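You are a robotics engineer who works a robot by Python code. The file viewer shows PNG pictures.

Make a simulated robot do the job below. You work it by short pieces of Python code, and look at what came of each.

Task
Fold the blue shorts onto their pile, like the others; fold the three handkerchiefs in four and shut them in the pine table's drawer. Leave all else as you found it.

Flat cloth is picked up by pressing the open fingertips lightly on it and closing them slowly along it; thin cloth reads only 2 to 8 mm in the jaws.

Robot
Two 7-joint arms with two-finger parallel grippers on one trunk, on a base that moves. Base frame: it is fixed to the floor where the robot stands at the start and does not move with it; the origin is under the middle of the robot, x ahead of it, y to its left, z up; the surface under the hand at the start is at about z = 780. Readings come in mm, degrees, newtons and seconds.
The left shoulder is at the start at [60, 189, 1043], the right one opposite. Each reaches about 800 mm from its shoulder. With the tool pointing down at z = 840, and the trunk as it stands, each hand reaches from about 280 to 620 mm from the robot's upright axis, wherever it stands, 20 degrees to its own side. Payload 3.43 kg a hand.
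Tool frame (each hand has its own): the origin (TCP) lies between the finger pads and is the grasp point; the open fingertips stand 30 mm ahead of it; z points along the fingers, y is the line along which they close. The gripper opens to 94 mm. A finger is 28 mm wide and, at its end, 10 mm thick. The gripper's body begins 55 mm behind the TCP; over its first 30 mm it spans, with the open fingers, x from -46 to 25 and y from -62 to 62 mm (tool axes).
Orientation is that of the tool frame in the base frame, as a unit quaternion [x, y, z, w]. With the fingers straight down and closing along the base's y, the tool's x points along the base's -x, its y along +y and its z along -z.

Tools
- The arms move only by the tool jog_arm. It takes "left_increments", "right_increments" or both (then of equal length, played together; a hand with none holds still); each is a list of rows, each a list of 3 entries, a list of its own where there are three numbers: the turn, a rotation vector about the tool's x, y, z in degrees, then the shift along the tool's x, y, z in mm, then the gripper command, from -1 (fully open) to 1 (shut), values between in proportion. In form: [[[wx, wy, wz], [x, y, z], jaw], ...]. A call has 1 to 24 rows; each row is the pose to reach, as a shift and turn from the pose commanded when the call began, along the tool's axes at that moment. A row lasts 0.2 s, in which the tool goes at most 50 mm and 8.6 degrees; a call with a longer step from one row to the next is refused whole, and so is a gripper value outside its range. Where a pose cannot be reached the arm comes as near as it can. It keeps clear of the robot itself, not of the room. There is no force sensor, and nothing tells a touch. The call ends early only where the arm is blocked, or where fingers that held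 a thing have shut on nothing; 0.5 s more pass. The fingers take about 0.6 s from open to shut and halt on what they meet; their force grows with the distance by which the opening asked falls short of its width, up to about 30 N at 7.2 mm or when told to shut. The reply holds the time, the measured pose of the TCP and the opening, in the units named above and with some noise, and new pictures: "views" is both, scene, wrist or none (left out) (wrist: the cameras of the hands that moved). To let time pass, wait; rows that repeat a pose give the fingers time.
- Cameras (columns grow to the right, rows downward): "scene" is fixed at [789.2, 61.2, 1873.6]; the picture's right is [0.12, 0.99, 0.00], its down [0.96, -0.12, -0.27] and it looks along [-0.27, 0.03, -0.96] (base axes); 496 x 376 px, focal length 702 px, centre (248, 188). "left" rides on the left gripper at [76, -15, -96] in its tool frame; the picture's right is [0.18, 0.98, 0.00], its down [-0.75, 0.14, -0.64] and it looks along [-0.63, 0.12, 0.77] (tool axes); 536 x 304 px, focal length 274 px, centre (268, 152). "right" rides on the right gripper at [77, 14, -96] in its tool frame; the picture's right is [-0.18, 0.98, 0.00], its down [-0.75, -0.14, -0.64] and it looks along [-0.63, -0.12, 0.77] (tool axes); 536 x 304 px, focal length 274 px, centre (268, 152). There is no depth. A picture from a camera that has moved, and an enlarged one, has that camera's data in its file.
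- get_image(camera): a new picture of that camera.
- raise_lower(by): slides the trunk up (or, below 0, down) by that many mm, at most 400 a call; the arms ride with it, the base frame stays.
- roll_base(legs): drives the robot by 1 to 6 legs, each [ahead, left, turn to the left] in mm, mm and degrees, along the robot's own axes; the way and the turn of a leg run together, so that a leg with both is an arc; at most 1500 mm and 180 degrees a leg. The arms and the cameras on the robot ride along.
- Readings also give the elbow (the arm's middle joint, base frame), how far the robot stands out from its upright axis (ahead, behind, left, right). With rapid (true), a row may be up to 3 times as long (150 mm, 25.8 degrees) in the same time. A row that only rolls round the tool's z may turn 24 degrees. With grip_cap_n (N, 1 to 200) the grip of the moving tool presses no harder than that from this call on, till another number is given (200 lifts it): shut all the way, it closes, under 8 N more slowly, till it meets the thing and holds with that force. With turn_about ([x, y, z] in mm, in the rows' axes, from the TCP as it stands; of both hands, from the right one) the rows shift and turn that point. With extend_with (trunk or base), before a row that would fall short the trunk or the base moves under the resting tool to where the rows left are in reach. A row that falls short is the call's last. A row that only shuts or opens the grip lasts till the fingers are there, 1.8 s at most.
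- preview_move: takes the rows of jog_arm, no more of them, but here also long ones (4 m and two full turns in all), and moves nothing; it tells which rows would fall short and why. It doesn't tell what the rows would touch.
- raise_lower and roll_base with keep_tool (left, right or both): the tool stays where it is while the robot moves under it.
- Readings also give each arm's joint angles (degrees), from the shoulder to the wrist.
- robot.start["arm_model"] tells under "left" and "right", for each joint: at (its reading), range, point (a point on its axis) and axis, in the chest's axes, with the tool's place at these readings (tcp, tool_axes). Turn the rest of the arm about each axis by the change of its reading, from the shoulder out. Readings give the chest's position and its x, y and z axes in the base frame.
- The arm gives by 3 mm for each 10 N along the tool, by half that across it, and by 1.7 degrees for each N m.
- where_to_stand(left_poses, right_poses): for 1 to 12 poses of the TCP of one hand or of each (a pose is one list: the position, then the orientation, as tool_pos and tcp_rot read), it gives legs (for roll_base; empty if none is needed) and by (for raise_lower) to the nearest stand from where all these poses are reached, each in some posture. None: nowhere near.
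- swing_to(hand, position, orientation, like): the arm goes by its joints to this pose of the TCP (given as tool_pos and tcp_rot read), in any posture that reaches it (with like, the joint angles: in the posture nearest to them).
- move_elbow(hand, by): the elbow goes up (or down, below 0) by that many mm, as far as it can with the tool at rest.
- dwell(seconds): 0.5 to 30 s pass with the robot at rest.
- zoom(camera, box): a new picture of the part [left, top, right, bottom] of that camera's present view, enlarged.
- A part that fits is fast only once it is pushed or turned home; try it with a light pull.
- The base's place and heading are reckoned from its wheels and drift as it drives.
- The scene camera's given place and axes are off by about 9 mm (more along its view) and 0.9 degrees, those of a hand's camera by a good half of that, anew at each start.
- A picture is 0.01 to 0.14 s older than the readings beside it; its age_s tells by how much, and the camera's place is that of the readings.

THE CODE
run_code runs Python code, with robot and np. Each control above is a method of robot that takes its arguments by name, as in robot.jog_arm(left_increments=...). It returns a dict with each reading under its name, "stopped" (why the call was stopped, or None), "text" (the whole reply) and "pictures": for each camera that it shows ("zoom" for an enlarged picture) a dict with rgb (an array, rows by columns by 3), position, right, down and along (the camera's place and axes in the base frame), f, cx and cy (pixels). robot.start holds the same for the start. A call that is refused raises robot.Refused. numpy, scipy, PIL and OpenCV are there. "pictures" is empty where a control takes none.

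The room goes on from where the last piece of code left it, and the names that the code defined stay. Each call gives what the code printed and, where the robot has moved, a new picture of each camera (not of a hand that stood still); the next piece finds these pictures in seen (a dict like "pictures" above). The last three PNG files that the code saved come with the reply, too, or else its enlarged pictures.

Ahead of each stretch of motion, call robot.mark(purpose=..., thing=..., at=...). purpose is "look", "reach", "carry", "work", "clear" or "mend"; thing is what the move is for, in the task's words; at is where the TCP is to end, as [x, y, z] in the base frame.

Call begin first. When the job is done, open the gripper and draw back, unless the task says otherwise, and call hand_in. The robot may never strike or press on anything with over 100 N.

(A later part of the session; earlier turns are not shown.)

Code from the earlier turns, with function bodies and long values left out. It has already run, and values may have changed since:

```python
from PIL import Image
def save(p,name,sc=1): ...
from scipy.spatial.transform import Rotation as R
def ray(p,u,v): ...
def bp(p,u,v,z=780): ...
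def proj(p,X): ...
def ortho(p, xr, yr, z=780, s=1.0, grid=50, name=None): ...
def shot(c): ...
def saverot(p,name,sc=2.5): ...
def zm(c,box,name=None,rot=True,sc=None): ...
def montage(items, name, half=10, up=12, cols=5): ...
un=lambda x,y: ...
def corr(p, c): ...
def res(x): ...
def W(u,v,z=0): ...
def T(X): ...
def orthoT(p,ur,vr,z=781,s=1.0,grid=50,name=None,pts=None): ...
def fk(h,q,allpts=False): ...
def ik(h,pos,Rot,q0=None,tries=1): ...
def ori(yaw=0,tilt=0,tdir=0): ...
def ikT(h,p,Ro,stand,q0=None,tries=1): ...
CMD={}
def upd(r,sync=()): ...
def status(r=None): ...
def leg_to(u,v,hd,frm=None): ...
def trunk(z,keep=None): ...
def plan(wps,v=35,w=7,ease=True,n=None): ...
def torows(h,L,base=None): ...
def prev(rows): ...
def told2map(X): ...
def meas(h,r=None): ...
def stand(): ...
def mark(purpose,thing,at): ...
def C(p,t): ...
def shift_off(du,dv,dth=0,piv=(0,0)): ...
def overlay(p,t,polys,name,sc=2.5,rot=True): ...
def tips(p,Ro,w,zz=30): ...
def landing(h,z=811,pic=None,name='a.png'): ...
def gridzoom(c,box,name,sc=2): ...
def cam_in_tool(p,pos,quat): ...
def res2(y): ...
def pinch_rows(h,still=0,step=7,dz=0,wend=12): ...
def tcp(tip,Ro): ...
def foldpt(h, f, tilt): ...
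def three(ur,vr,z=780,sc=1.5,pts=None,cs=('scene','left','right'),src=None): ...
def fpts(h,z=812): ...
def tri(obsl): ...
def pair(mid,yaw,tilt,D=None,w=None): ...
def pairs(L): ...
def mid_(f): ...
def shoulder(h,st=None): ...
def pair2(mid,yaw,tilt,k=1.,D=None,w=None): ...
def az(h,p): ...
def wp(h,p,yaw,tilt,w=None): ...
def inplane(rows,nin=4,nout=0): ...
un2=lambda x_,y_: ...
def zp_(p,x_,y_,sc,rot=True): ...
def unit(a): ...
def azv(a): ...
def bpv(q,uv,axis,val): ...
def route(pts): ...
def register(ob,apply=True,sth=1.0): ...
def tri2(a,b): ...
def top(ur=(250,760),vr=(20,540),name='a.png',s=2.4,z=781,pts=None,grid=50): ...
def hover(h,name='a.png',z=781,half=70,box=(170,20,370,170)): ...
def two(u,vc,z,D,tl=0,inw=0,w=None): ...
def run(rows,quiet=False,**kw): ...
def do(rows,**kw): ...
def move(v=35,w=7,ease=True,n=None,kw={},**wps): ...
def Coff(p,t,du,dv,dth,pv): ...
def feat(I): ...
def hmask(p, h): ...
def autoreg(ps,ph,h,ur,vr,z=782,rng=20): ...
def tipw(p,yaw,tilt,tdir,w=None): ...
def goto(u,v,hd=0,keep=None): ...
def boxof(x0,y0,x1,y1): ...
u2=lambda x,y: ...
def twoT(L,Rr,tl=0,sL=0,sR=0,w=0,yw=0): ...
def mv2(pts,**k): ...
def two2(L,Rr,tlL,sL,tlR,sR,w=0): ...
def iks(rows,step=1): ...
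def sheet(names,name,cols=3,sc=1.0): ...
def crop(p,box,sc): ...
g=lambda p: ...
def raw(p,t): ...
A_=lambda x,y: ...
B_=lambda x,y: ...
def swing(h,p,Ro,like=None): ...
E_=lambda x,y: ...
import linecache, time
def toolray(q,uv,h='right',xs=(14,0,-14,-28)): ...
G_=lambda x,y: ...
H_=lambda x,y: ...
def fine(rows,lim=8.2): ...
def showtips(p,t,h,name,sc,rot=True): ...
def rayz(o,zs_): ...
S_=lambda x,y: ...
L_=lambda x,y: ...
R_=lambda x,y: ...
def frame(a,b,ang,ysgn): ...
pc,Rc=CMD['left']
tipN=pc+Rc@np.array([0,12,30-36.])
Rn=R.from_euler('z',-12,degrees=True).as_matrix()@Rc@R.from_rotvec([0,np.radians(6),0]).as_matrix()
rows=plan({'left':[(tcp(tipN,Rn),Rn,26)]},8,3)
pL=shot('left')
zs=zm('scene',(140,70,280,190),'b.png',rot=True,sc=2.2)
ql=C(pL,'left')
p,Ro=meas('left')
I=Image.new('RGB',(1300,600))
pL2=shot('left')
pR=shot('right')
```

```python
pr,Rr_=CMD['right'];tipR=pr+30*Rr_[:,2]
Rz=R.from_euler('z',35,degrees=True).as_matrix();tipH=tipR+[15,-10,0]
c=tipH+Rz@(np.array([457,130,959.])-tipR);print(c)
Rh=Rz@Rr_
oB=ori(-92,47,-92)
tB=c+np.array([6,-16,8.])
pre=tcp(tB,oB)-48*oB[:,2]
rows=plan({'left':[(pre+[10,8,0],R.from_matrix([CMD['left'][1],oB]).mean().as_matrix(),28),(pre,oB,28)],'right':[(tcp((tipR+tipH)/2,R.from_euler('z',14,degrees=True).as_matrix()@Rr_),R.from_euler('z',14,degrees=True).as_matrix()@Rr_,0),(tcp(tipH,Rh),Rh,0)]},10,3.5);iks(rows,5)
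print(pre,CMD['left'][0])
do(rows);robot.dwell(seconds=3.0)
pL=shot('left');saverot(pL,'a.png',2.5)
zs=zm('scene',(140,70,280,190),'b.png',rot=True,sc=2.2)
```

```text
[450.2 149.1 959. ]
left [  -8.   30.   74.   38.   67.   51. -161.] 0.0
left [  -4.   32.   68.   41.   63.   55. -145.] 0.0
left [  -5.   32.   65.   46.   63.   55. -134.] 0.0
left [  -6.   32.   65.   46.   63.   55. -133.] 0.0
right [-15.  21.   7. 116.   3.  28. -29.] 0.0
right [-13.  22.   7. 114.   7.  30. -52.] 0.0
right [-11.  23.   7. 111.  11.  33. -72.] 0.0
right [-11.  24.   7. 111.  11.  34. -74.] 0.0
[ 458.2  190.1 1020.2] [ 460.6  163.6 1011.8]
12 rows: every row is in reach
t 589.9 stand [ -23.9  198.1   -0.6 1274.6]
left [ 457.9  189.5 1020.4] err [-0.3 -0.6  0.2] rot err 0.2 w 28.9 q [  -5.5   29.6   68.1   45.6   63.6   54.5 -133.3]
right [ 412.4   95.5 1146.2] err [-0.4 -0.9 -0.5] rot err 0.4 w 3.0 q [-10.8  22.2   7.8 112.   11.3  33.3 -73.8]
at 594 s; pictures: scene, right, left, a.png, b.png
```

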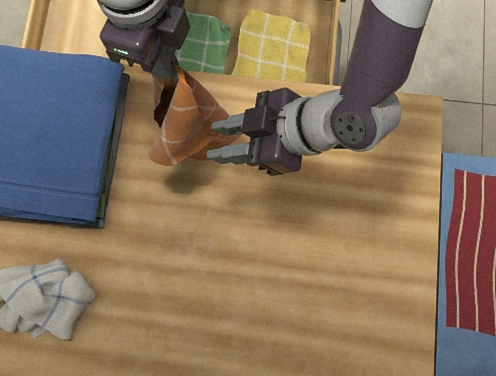

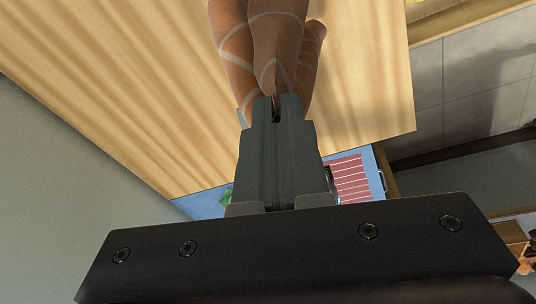

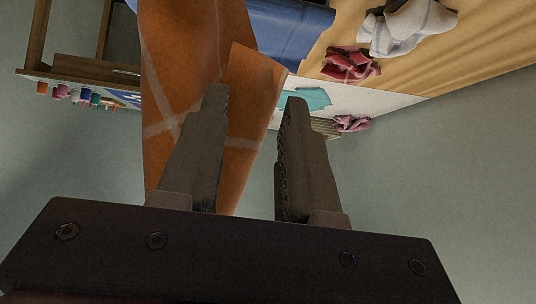

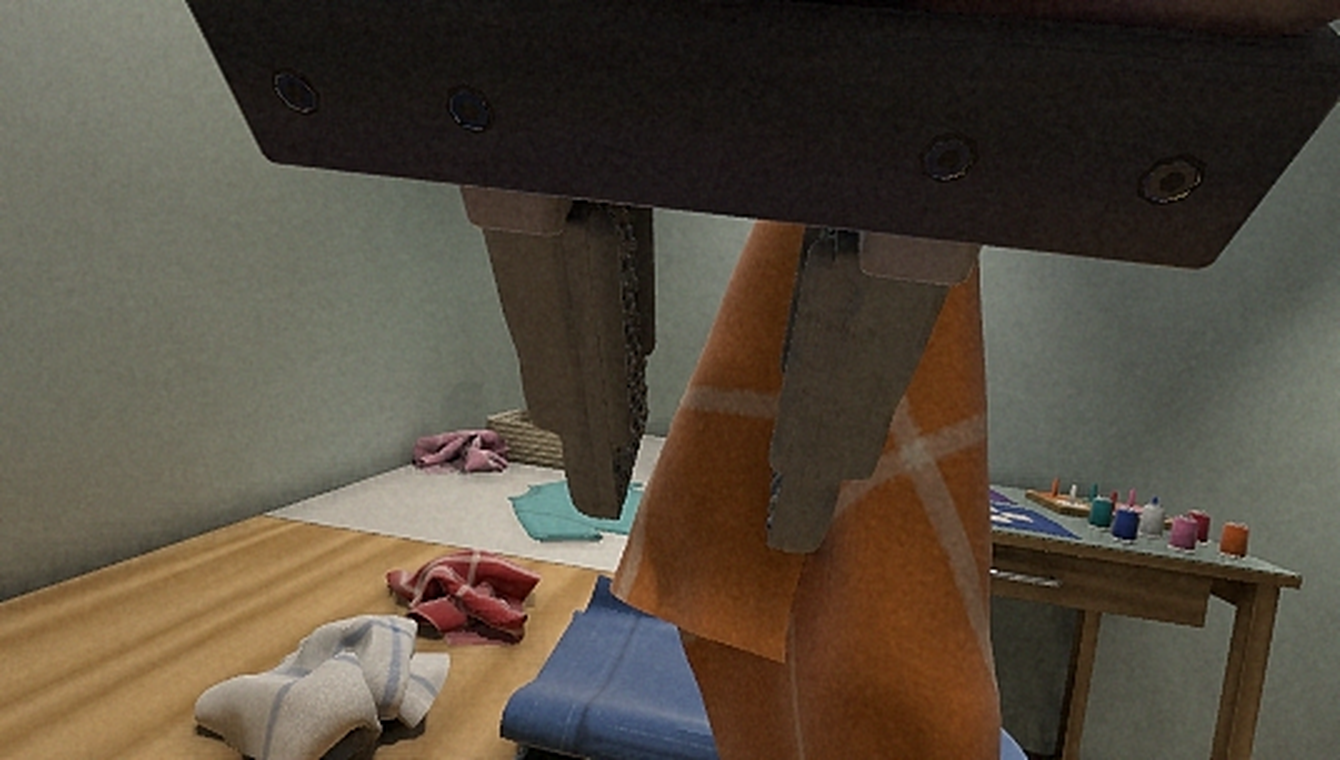

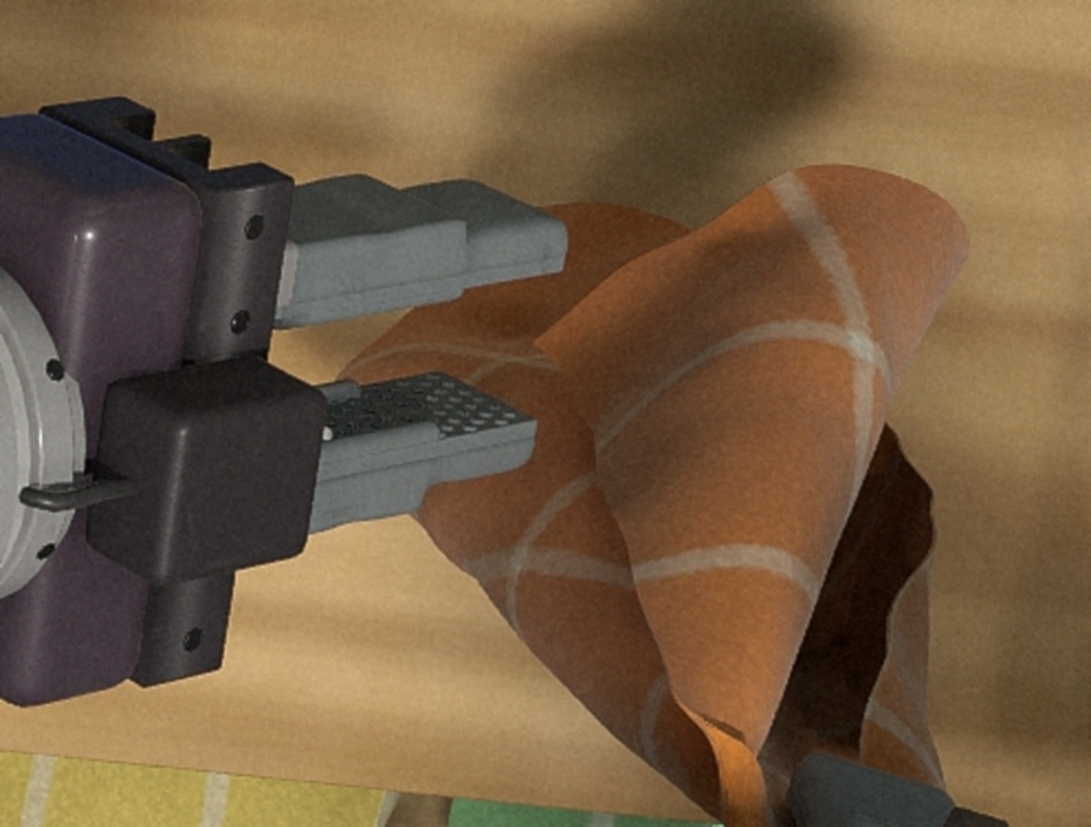

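```python
qs=C(zs,'scene');ql=C(pL,'left');p,Ro=meas('left')
for nm,a_,b_ in[('N1',(534,342),(786,662)),('hem line',(597,437),(800,408)),('hem2 line',(785,177),(622,597)),('cross',(520,562),(912,450)),('lobe line',(540,362),(797,720))]:
    X,r=tri([S_(*a_),L_(*b_)]);print(nm,X,r,'tool',Ro.T@(X-p))
print(toolray(ql,un(786,662),'left').round(1))
zl=zm('left',boxof(600,480,900,720),'a.png',sc=2)
Image.open('a.png').point(lambda x:min(255,int(255*(x/255)**0.7*1.05))).save('a.png')
```

```text
N1 [437.5 156.1 957.9] [array([  1.1, -10.4]), array([ 8. , -1.2])] tool [ 22.5 -19.5  67.5]
hem line [ 440.7  147.  1016. ] [array([ 1.6, -8.6]), array([ 6.1, -1.1])] tool [-26.2 -15.8  34.5]
hem2 line [479.2 109.4 950.2] [array([-0.3, -3.1]), array([ 1.8, -0.4])] tool [ -2.7  23.7 106. ]
cross [ 414.3  158.1 1011.6] [array([ 1.1, -3.3]), array([ 2.7, -0.4])] tool [-16.  -42.6  29.9]
lobe line [430.8 153.3 944.1] [array([ 0.6, -5.9]), array([ 4.5, -0.7])] tool [ 30.5 -26.1  79.1]
[[ 14.  -26.   86.5]
 [  0.  -30.1 124.9]
 [-14.  -34.1 163.2]
 [-28.  -38.2 201.5]]
at 594 s; pictures: a.png
```

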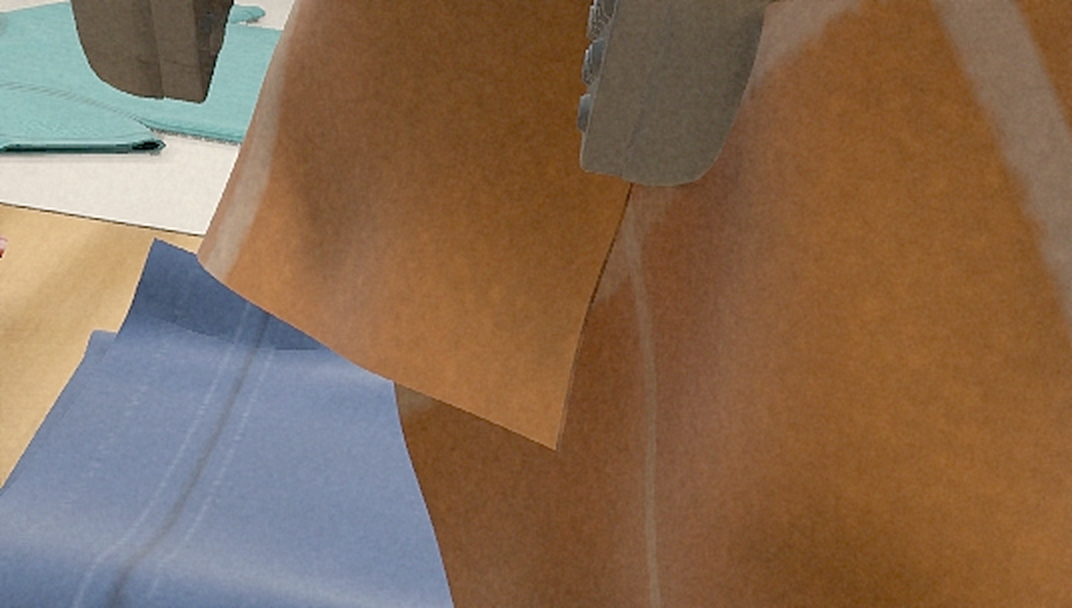

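```python
pc,Rc=CMD['left']
pg=pc+Rc@np.array([7,-9,47.])
mark('reach','orange handkerchief, second corner',pg)
move(v=9,left=[(pc+Rc@np.array([6,-10,8.]),Rc,36),(pg,Rc,36)])
pL=shot('left');saverot(pL,'a.png',2.5)
zs=zm('scene',(140,70,280,190),'b.png',rot=True,sc=2.2)
```

```text
8 rows: every row is in reach
t 595.8 stand [ -23.9  198.1   -0.6 1274.6]
left [448.7 160.4 982.5] err [ 0.5 -0.4 -0.5] rot err 0.1 w 36.3 q [  -9.6   35.8   68.8   41.8   68.3   51.2 -135.6]
right [ 412.5   95.8 1146.3] err [-0.3 -0.7 -0.4] rot err 0.3 w 3.0 q [-10.8  22.2   7.8 112.   11.2  33.3 -73.7]
at 597 s; pictures: scene, left, a.png, b.png
```

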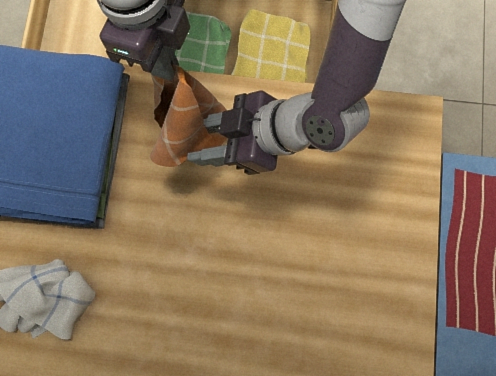

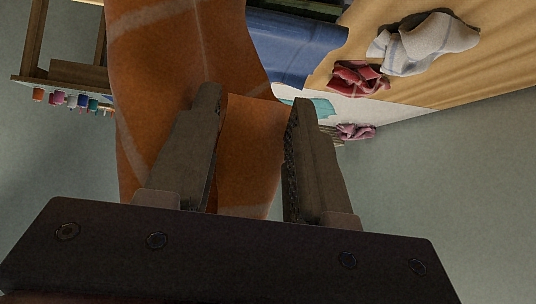

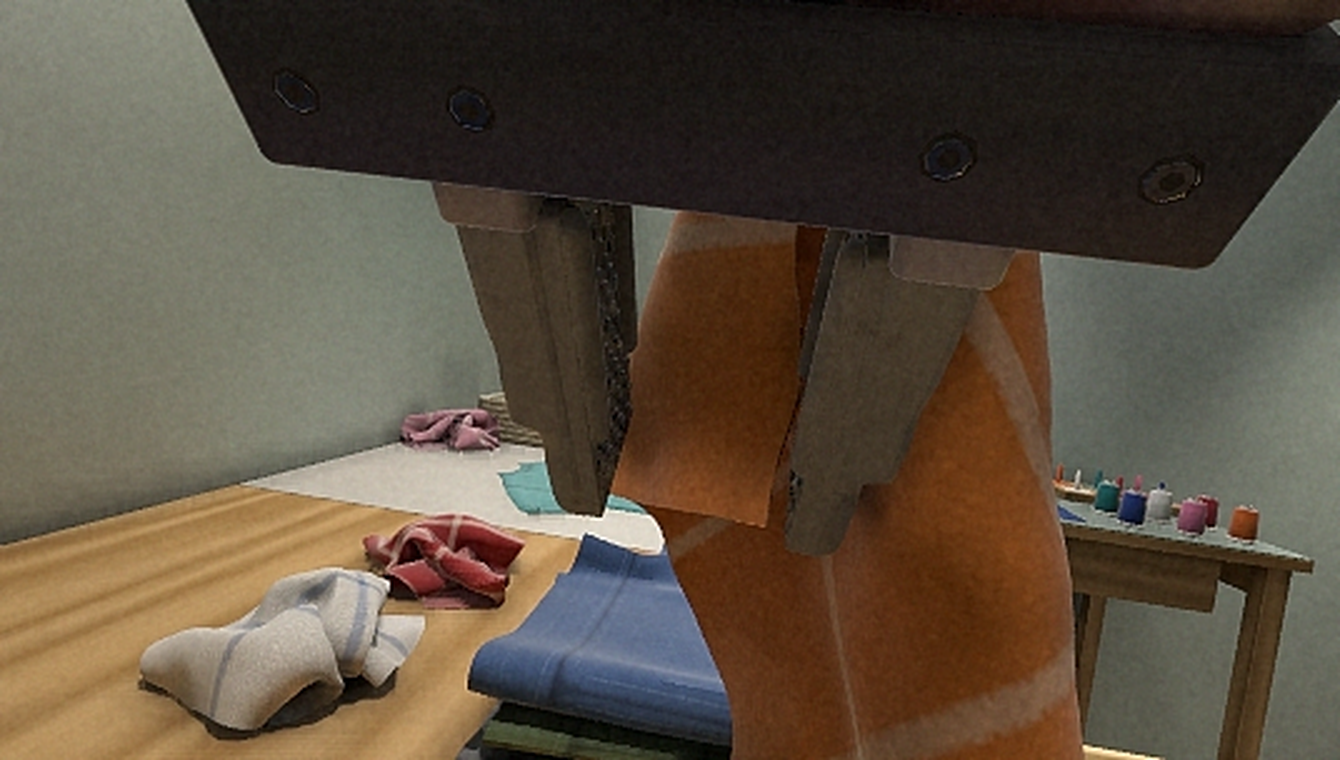

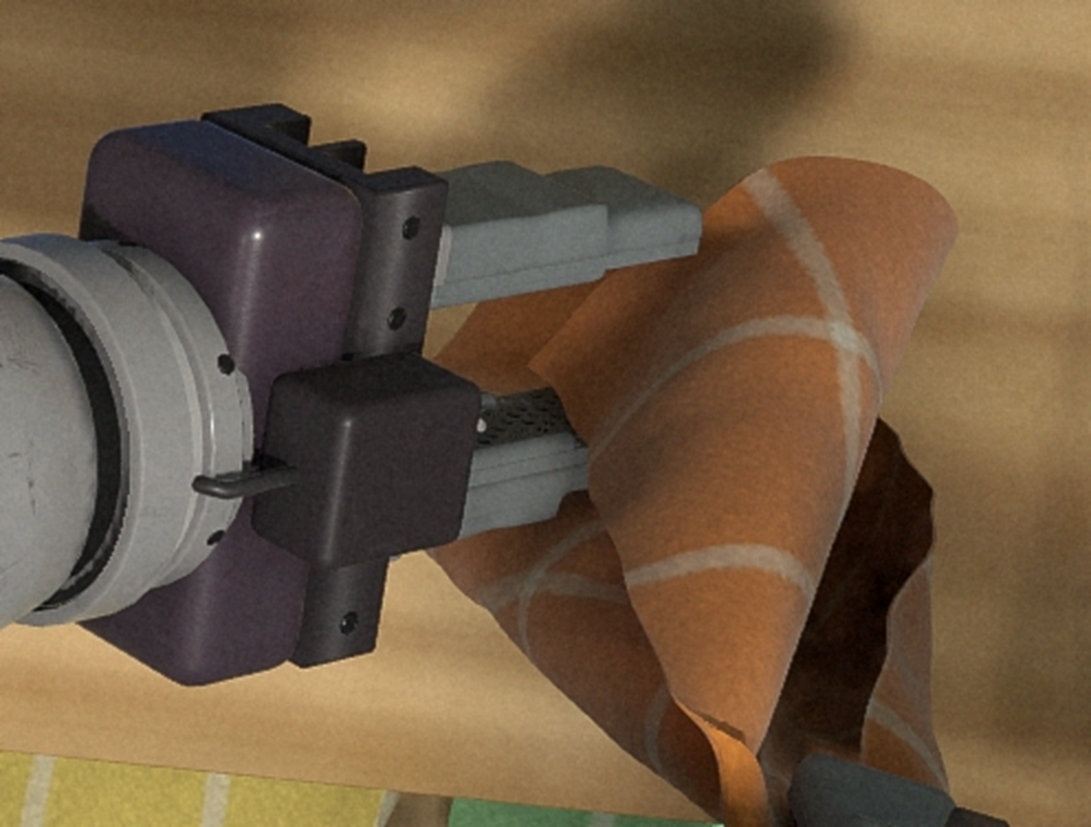

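```python
pc,Rc=CMD['left']
run({'left':[(pc+Rc@np.array([0,1,4.]),Rc,32),(pc+Rc@np.array([0,2,7.]),Rc,22),(pc+Rc@np.array([0,2,7.]),Rc,0)]})
zl=zm('left',boxof(520,330,900,640),'a.png',sc=2)
Image.open('a.png').point(lambda x:min(255,int(255*(x/255)**0.7*1.05))).save('a.png')
zs=zm('scene',(140,70,280,190),'b.png',rot=True,sc=2.2)
```

```text
t 598.7 stand [ -23.9  198.1   -0.6 1274.6]
left [450.2 155.5 978.3] err [ 0.2 -0.2  0.1] rot err 0.2 w 8.5 q [ -10.2   37.4   68.    40.8   68.4   51.  -135. ]
right [ 412.4   95.7 1146.3] err [-0.4 -0.7 -0.4] rot err 0.3 w 3.0 q [-10.8  22.2   7.8 112.   11.2  33.3 -73.7]
at 600 s; pictures: scene, left, a.png, b.png
```

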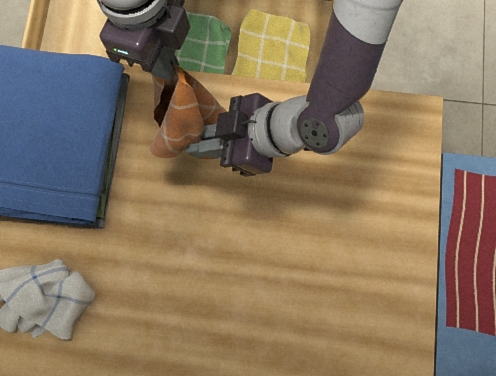

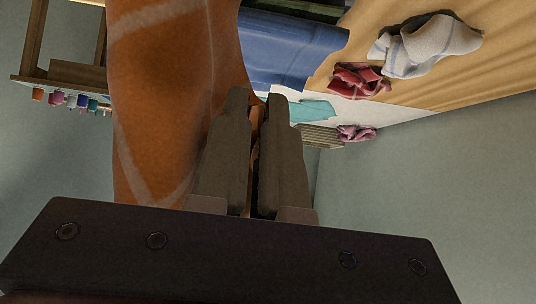

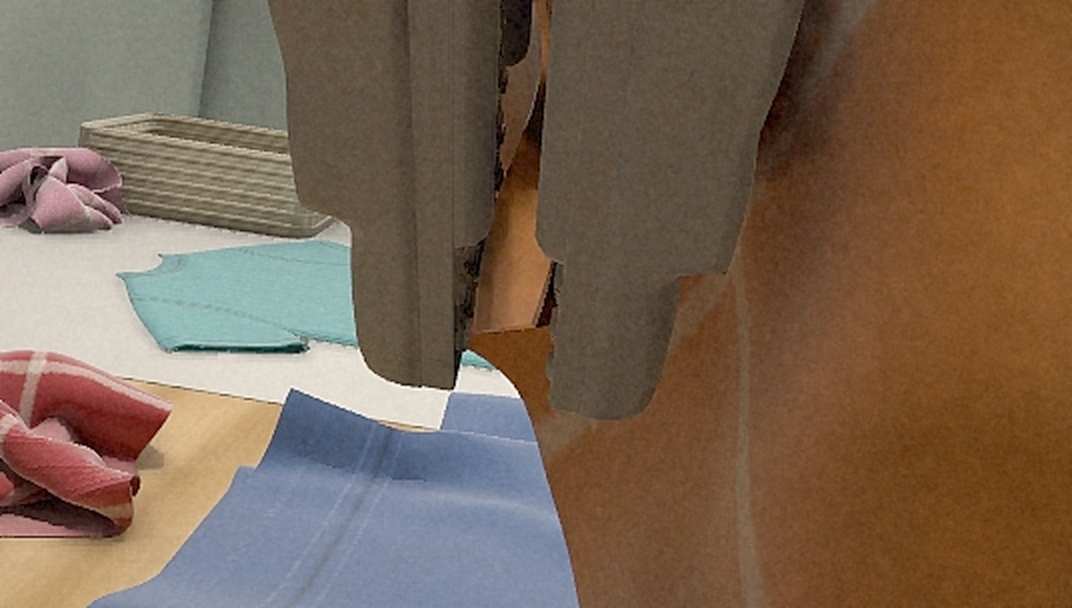

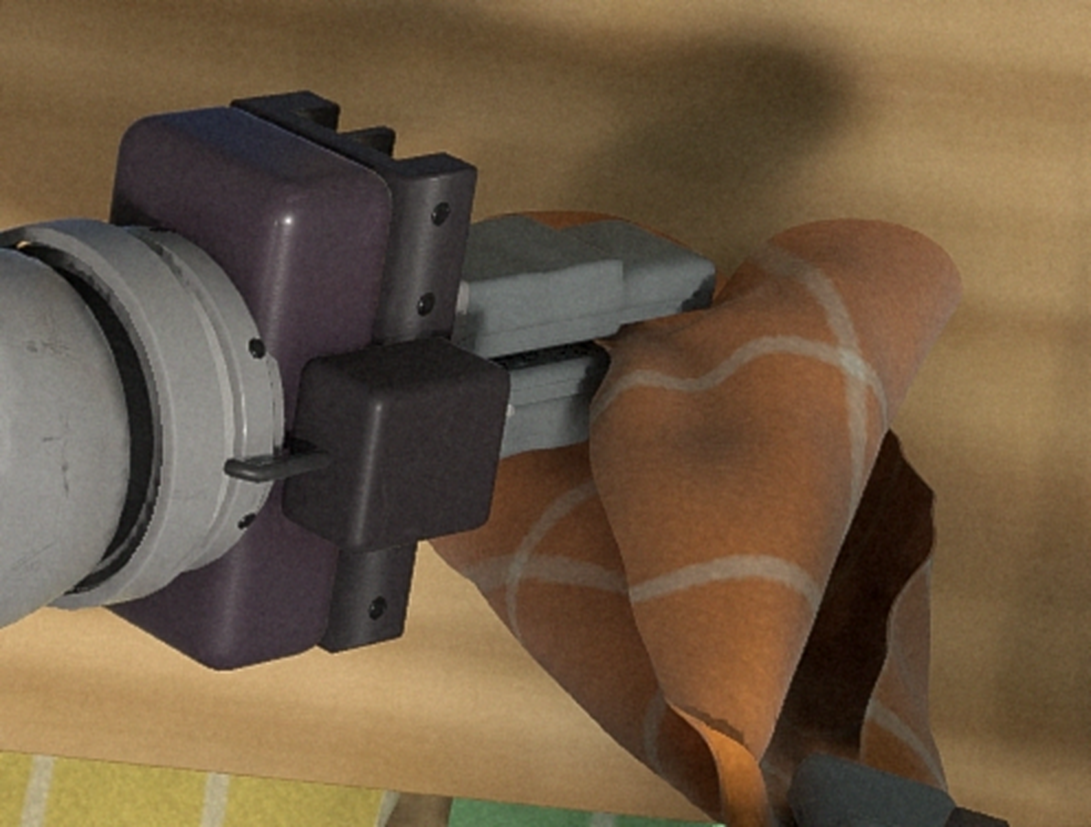

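```python
r=robot.dwell(seconds=0.8);upd(r);status()
zl=zm('left',boxof(520,330,900,640),'a.png',sc=2)
Image.open('a.png').point(lambda x:min(255,int(255*(x/255)**0.7*1.05))).save('a.png')
```

```text
t 600.6 stand [ -23.9  198.1   -0.6 1274.6]
left [450.2 155.3 978.3] err [ 0.2 -0.4  0.1] rot err 0.2 w 8.5 q [ -10.3   37.5   68.    40.8   68.4   51.  -135. ]
right [ 412.5   95.7 1146.3] err [-0.3 -0.8 -0.4] rot err 0.3 w 3.0 q [-10.8  22.2   7.8 112.   11.2  33.3 -73.7]
at 601 s; pictures: scene, a.png
```

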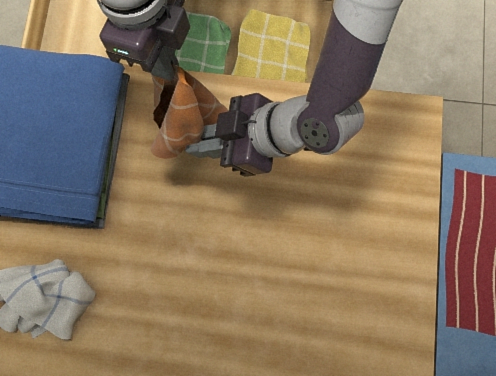

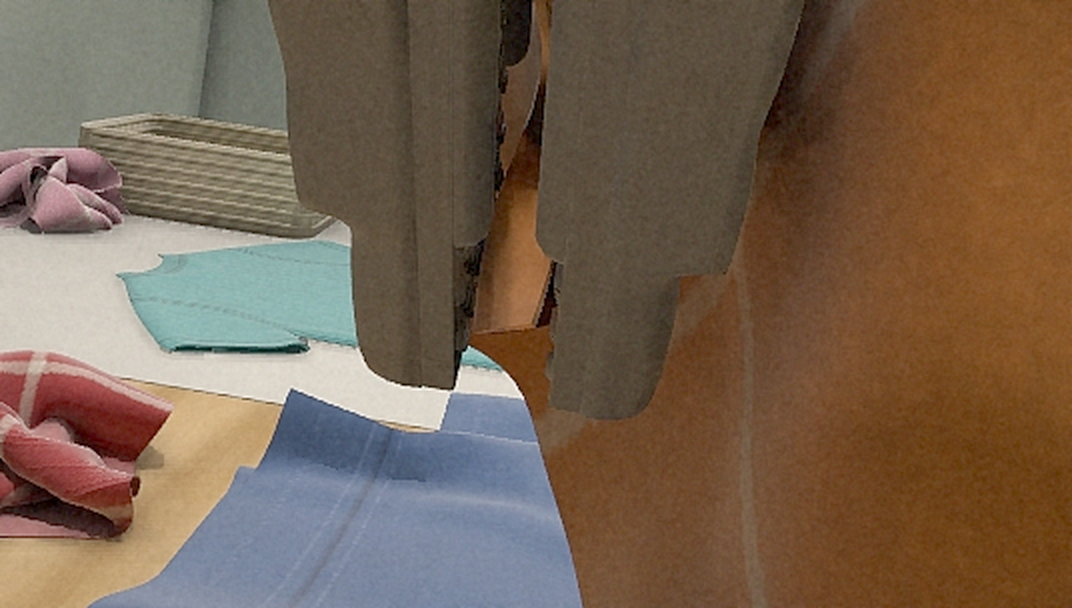

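```python
l,r=twoT((400,367,1060),(400,182,1060),0,-12,0)
mark('work','orange handkerchief',(400,275,1090))
rows=plan({'left':[tipw((432,238,975),-91,30,-91,0),tipw((410,328,1020),-90,8,-90,0),l],'right':[tipw((410,130,1100),82,4,60,0),tipw((403,165,1075),88,1,60,0),r]},26,6);iks(rows,4);do(rows)
robot.dwell(seconds=1.0)
pR=shot('right');saverot(pR,'a.png',2);pL=shot('left');saverot(pL,'b.png',2)
zs=zm('scene',(170,20,420,220),'c.png',rot=True,sc=2.2)
```

```text
left [  -9.   37.   67.   42.   66.   50. -134.] 0.0
left [  -4.   21.   68.   57.   45.   41. -123.] 0.0
left [ -4.   7.  64.  73.   9.  37. -93.] 0.0
left [-10.   2.  63.  74. -17.  45. -67.] 0.0
right [-11.  24.   8. 111.  10.  34. -73.] 0.0
right [-18.  27.   8. 108.   4.  35. -69.] 0.0
right [-24.  32.   8. 104.   1.  35. -66.] 0.0
right [-26.  35.   8. 103.  -0.  34. -65.] 0.0
13 rows: every row is in reach
t 604.2 stand [ -23.9  198.1   -0.6 1274.3]
left [ 399.6  359.6 1089.3] err [-0.4 -1.1 -0. ] rot err 0.2 w 7.8 q [-10.2   2.2  60.1  78.  -17.4  43.4 -65.9]
right [ 399.7  182.3 1089.6] err [-0.3  0.3 -0.4] rot err 0.3 w 3.0 q [-26.5  33.3   9.2 103.7   0.2  33.5 -64.3]
at 606 s; pictures: scene, right, left, a.png, b.png, c.png
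```

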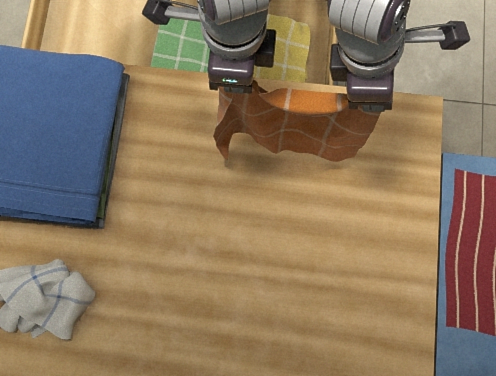

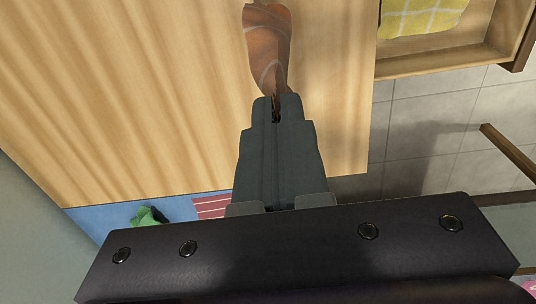

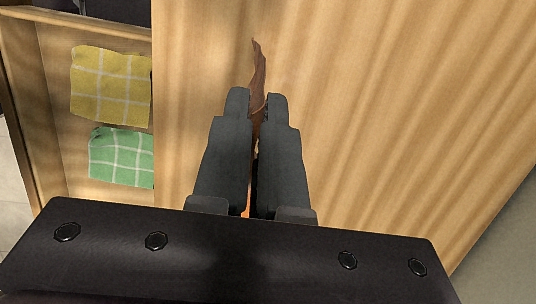

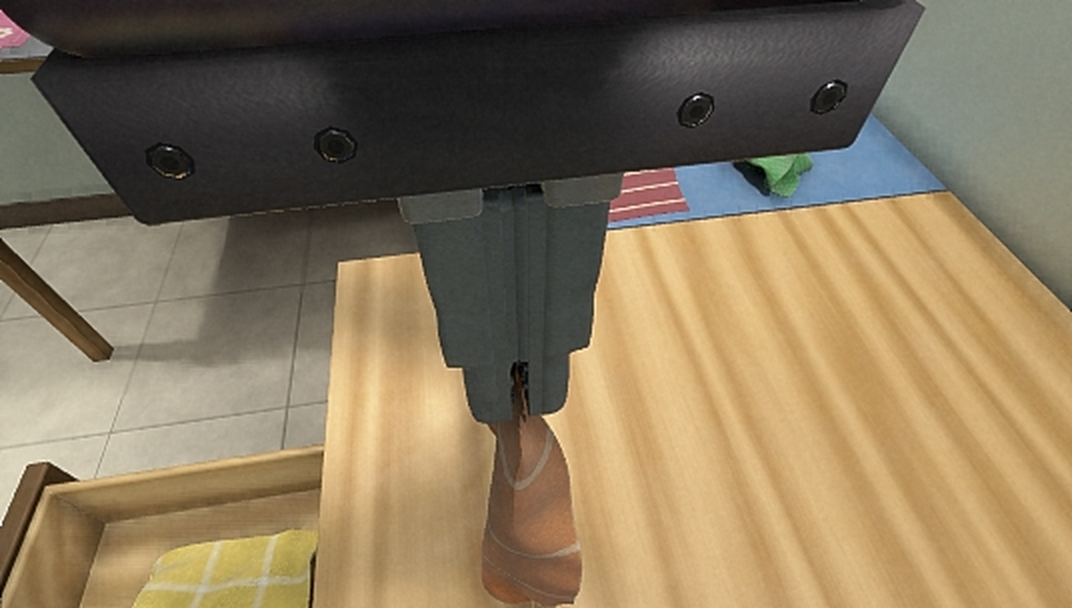

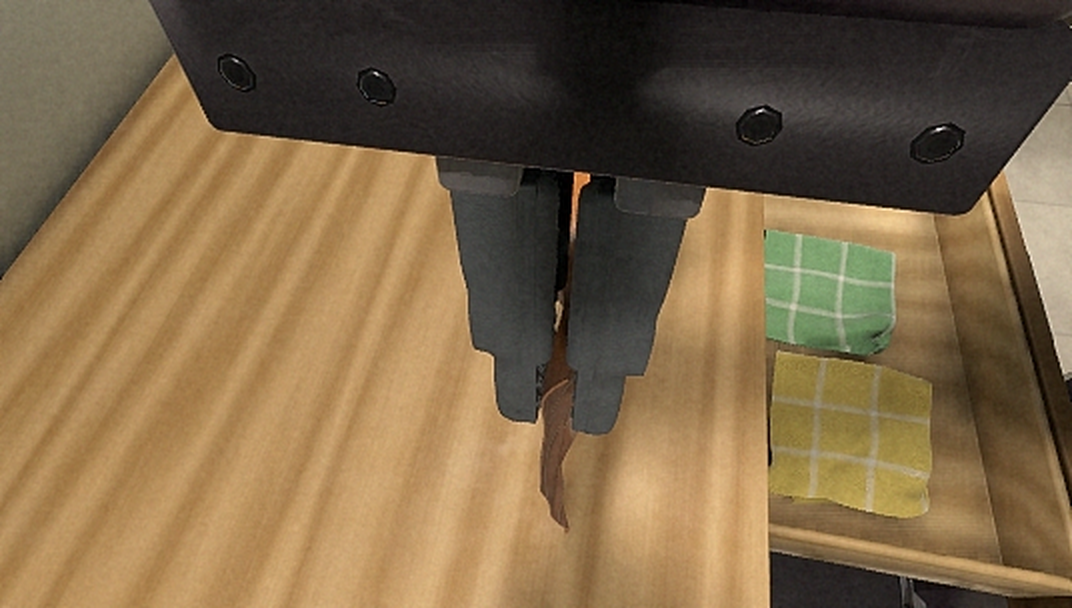

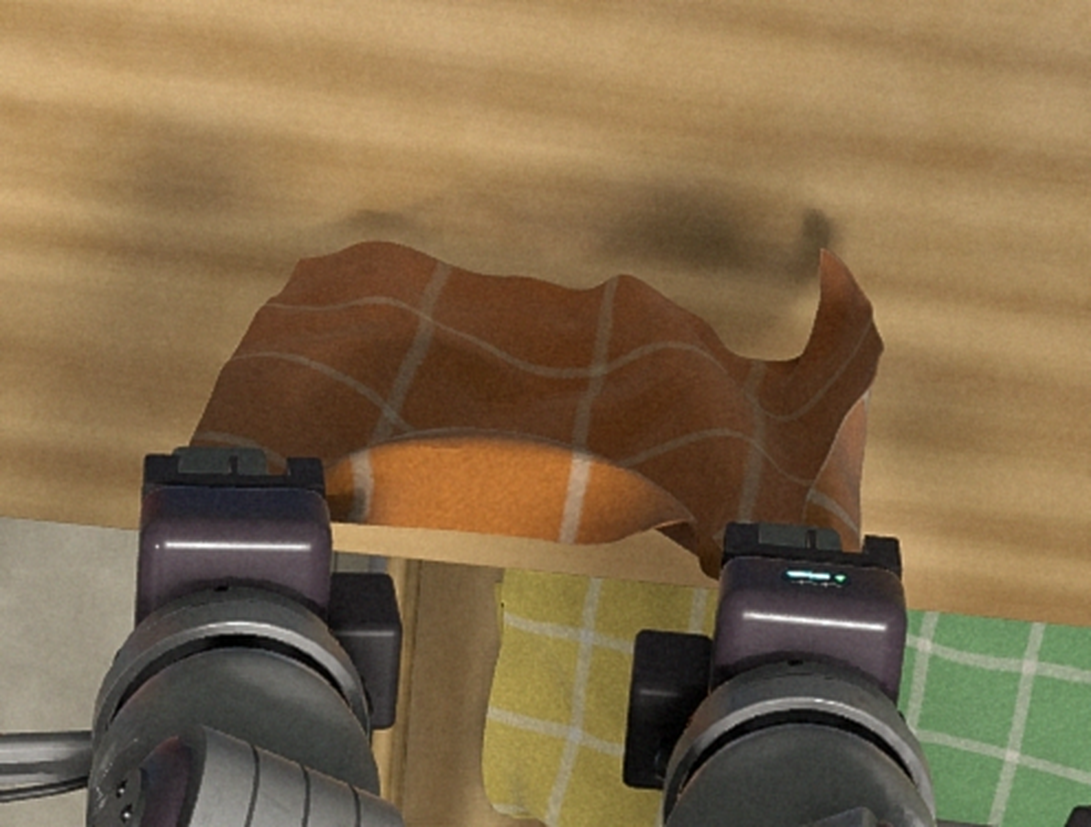

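```python
pts=[twoT((450,378,1060),(450,176,1060),4,-17,6),twoT((500,381,1055),(500,171,1055),8,-20,10)]
rows=plan({'left':[a[0] for a in pts],'right':[a[1] for a in pts]},20,5);iks(rows,3);do(rows)
robot.dwell(seconds=1.0)
zs=zm('scene',(190,60,430,260),'a.png',rot=True,sc=2.2)
pR=shot('right');saverot(pR,'b.png',2);pL=shot('left');saverot(pL,'c.png',2)
```

```text
left [-10.   5.  59.  75. -19.  44. -66.] 0.0
left [-10.  13.  56.  66. -26.  46. -60.] 0.0
left [-11.  21.  54.  59. -29.  47. -57.] 0.0
right [-26.  35.   8. 101.  -2.  35. -63.] 0.0
right [-26.  42.   6.  91. -13.  40. -54.] 0.0
right [-26.  48.   4.  84. -18.  43. -51.] 0.0
7 rows: every row is in reach
t 607.6 stand [ -23.9  198.1   -0.6 1274.3]
left [ 495.3  370.2 1082.8] err [-0.8 -0.5 -0.1] rot err 0.1 w 7.8 q [-10.7  18.9  54.2  60.9 -30.1  46.2 -56.1]
right [ 495.7  176.9 1084.1] err [-0.2  0.7 -0.2] rot err 0.1 w 3.0 q [-26.3  46.6   4.9  84.5 -18.5  42.8 -50. ]
at 609 s; pictures: scene, right, left, a.png, b.png, c.png
```

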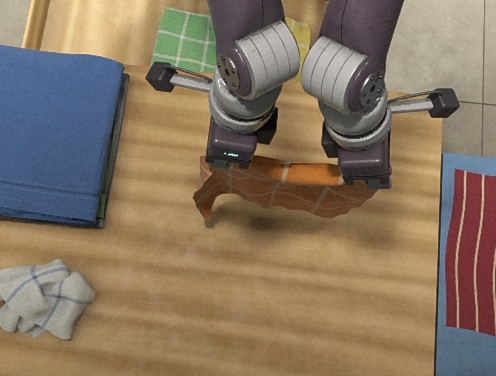

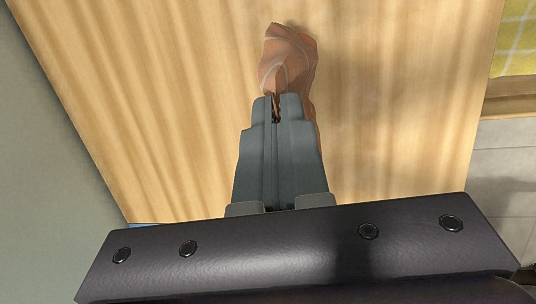

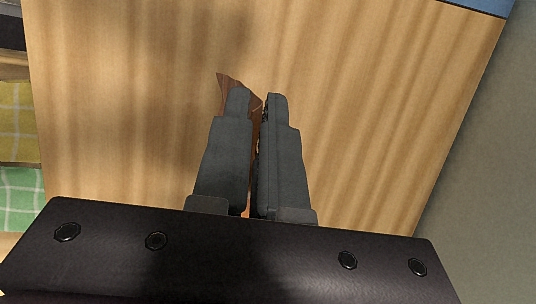

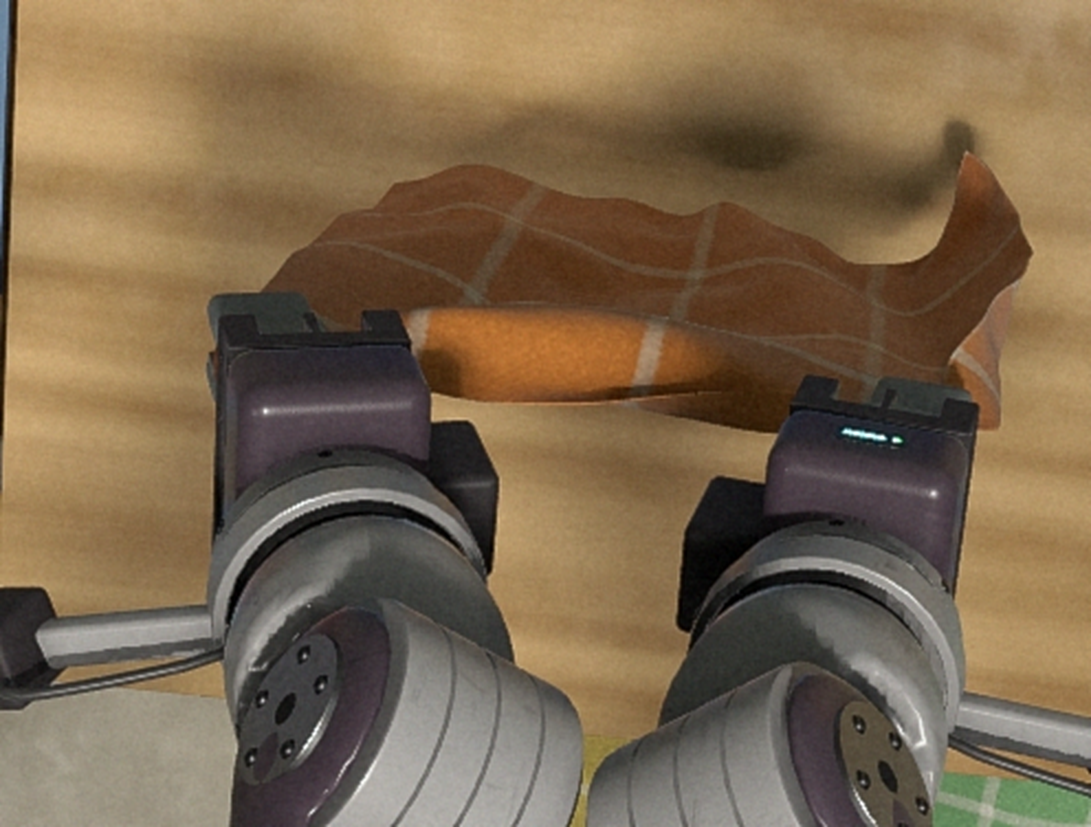

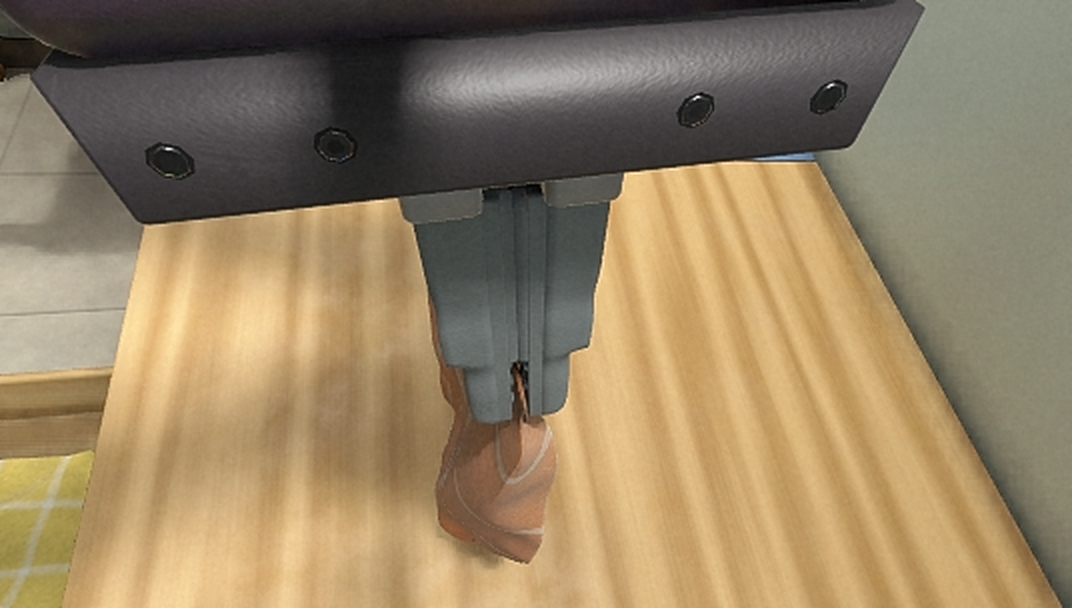

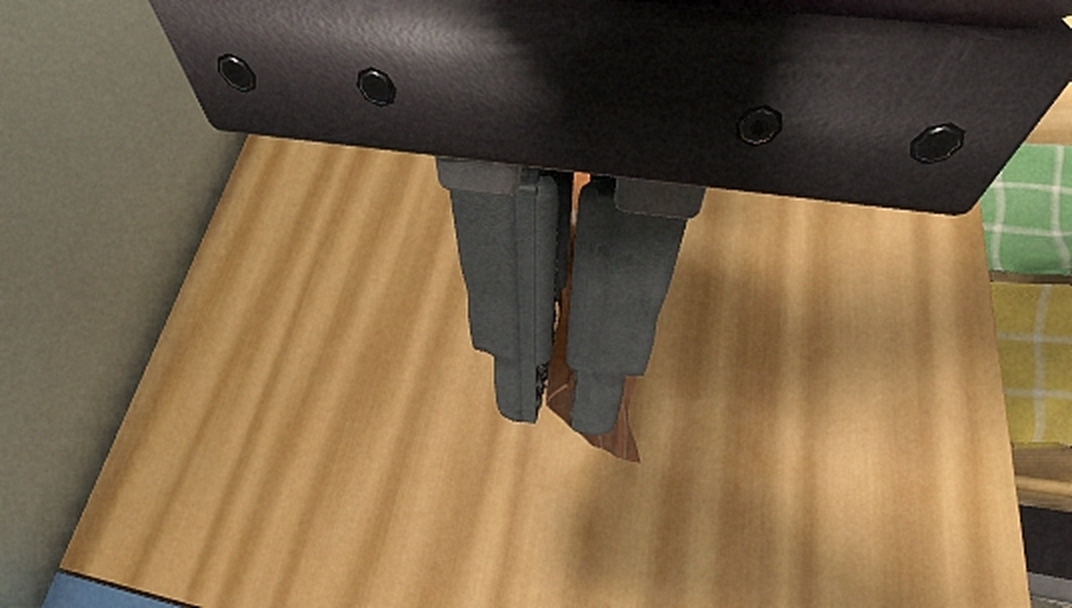

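```python
def two3(u,vc,z,D,tl,sL,sR,w=0,dz=0,du=0): return twoT((u,vc+D/2,z),(u+du,vc-D/2,z+dz),tl,sL,sR,w)
D=214
pts=[two3(575,255,1040,D,15,-20,10),two3(570,255,1008,D,15,-20,10),two3(530,275,980,D,12,-20,10),two3(475,290,945,D,6,-20,10),two3(410,292,905,D,0,-20,10)]
rows=plan({'left':[a[0] for a in pts],'right':[a[1] for a in pts]},[28,16,18,22,22],5);iks(rows,5)
mark('work','orange handkerchief',(410,292,935));do(rows)
zt=top((270,640),(80,460),'a.png',s=2.6)
pR=shot('right');saverot(pR,'b.png',2);pL=shot('left');saverot(pL,'c.png',2)
```

```text
left [-11.  25.  51.  56. -29.  48. -57.] 0.0
left [-12.  39.  48.  45. -34.  43. -51.] 0.0
left [ -9.  32.  59.  55. -36.  37. -49.] 0.0
left [-10.  31.  65.  60. -37.  34. -47.] 0.0
right [-24.  50.   4.  80. -19.  44. -52.] 0.0
right [-22.  59.   4.  72. -25.  37. -49.] 0.0
right [-28.  58.   9.  79. -22.  34. -44.] 0.0
right [-31.  59.  13.  85. -18.  29. -44.] 0.0
16 rows: every row is in reach
t 612.9 stand [ -23.9  198.1   -0.6 1274.3]
left [409.5 388.  933. ] err [-0.5 -0.8 -0.2] rot err 0.3 w 7.8 q [ -9.9  30.2  65.1  62.1 -39.2  32.5 -44.3]
right [409.3 190.7 934.9] err [-0.7  0.5  0.4] rot err 0.4 w 3.0 q [-31.1  57.2  15.2  85.5 -17.7  28.2 -43.2]
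at 613 s; pictures: scene, right, left, a.png, b.png, c.png
```

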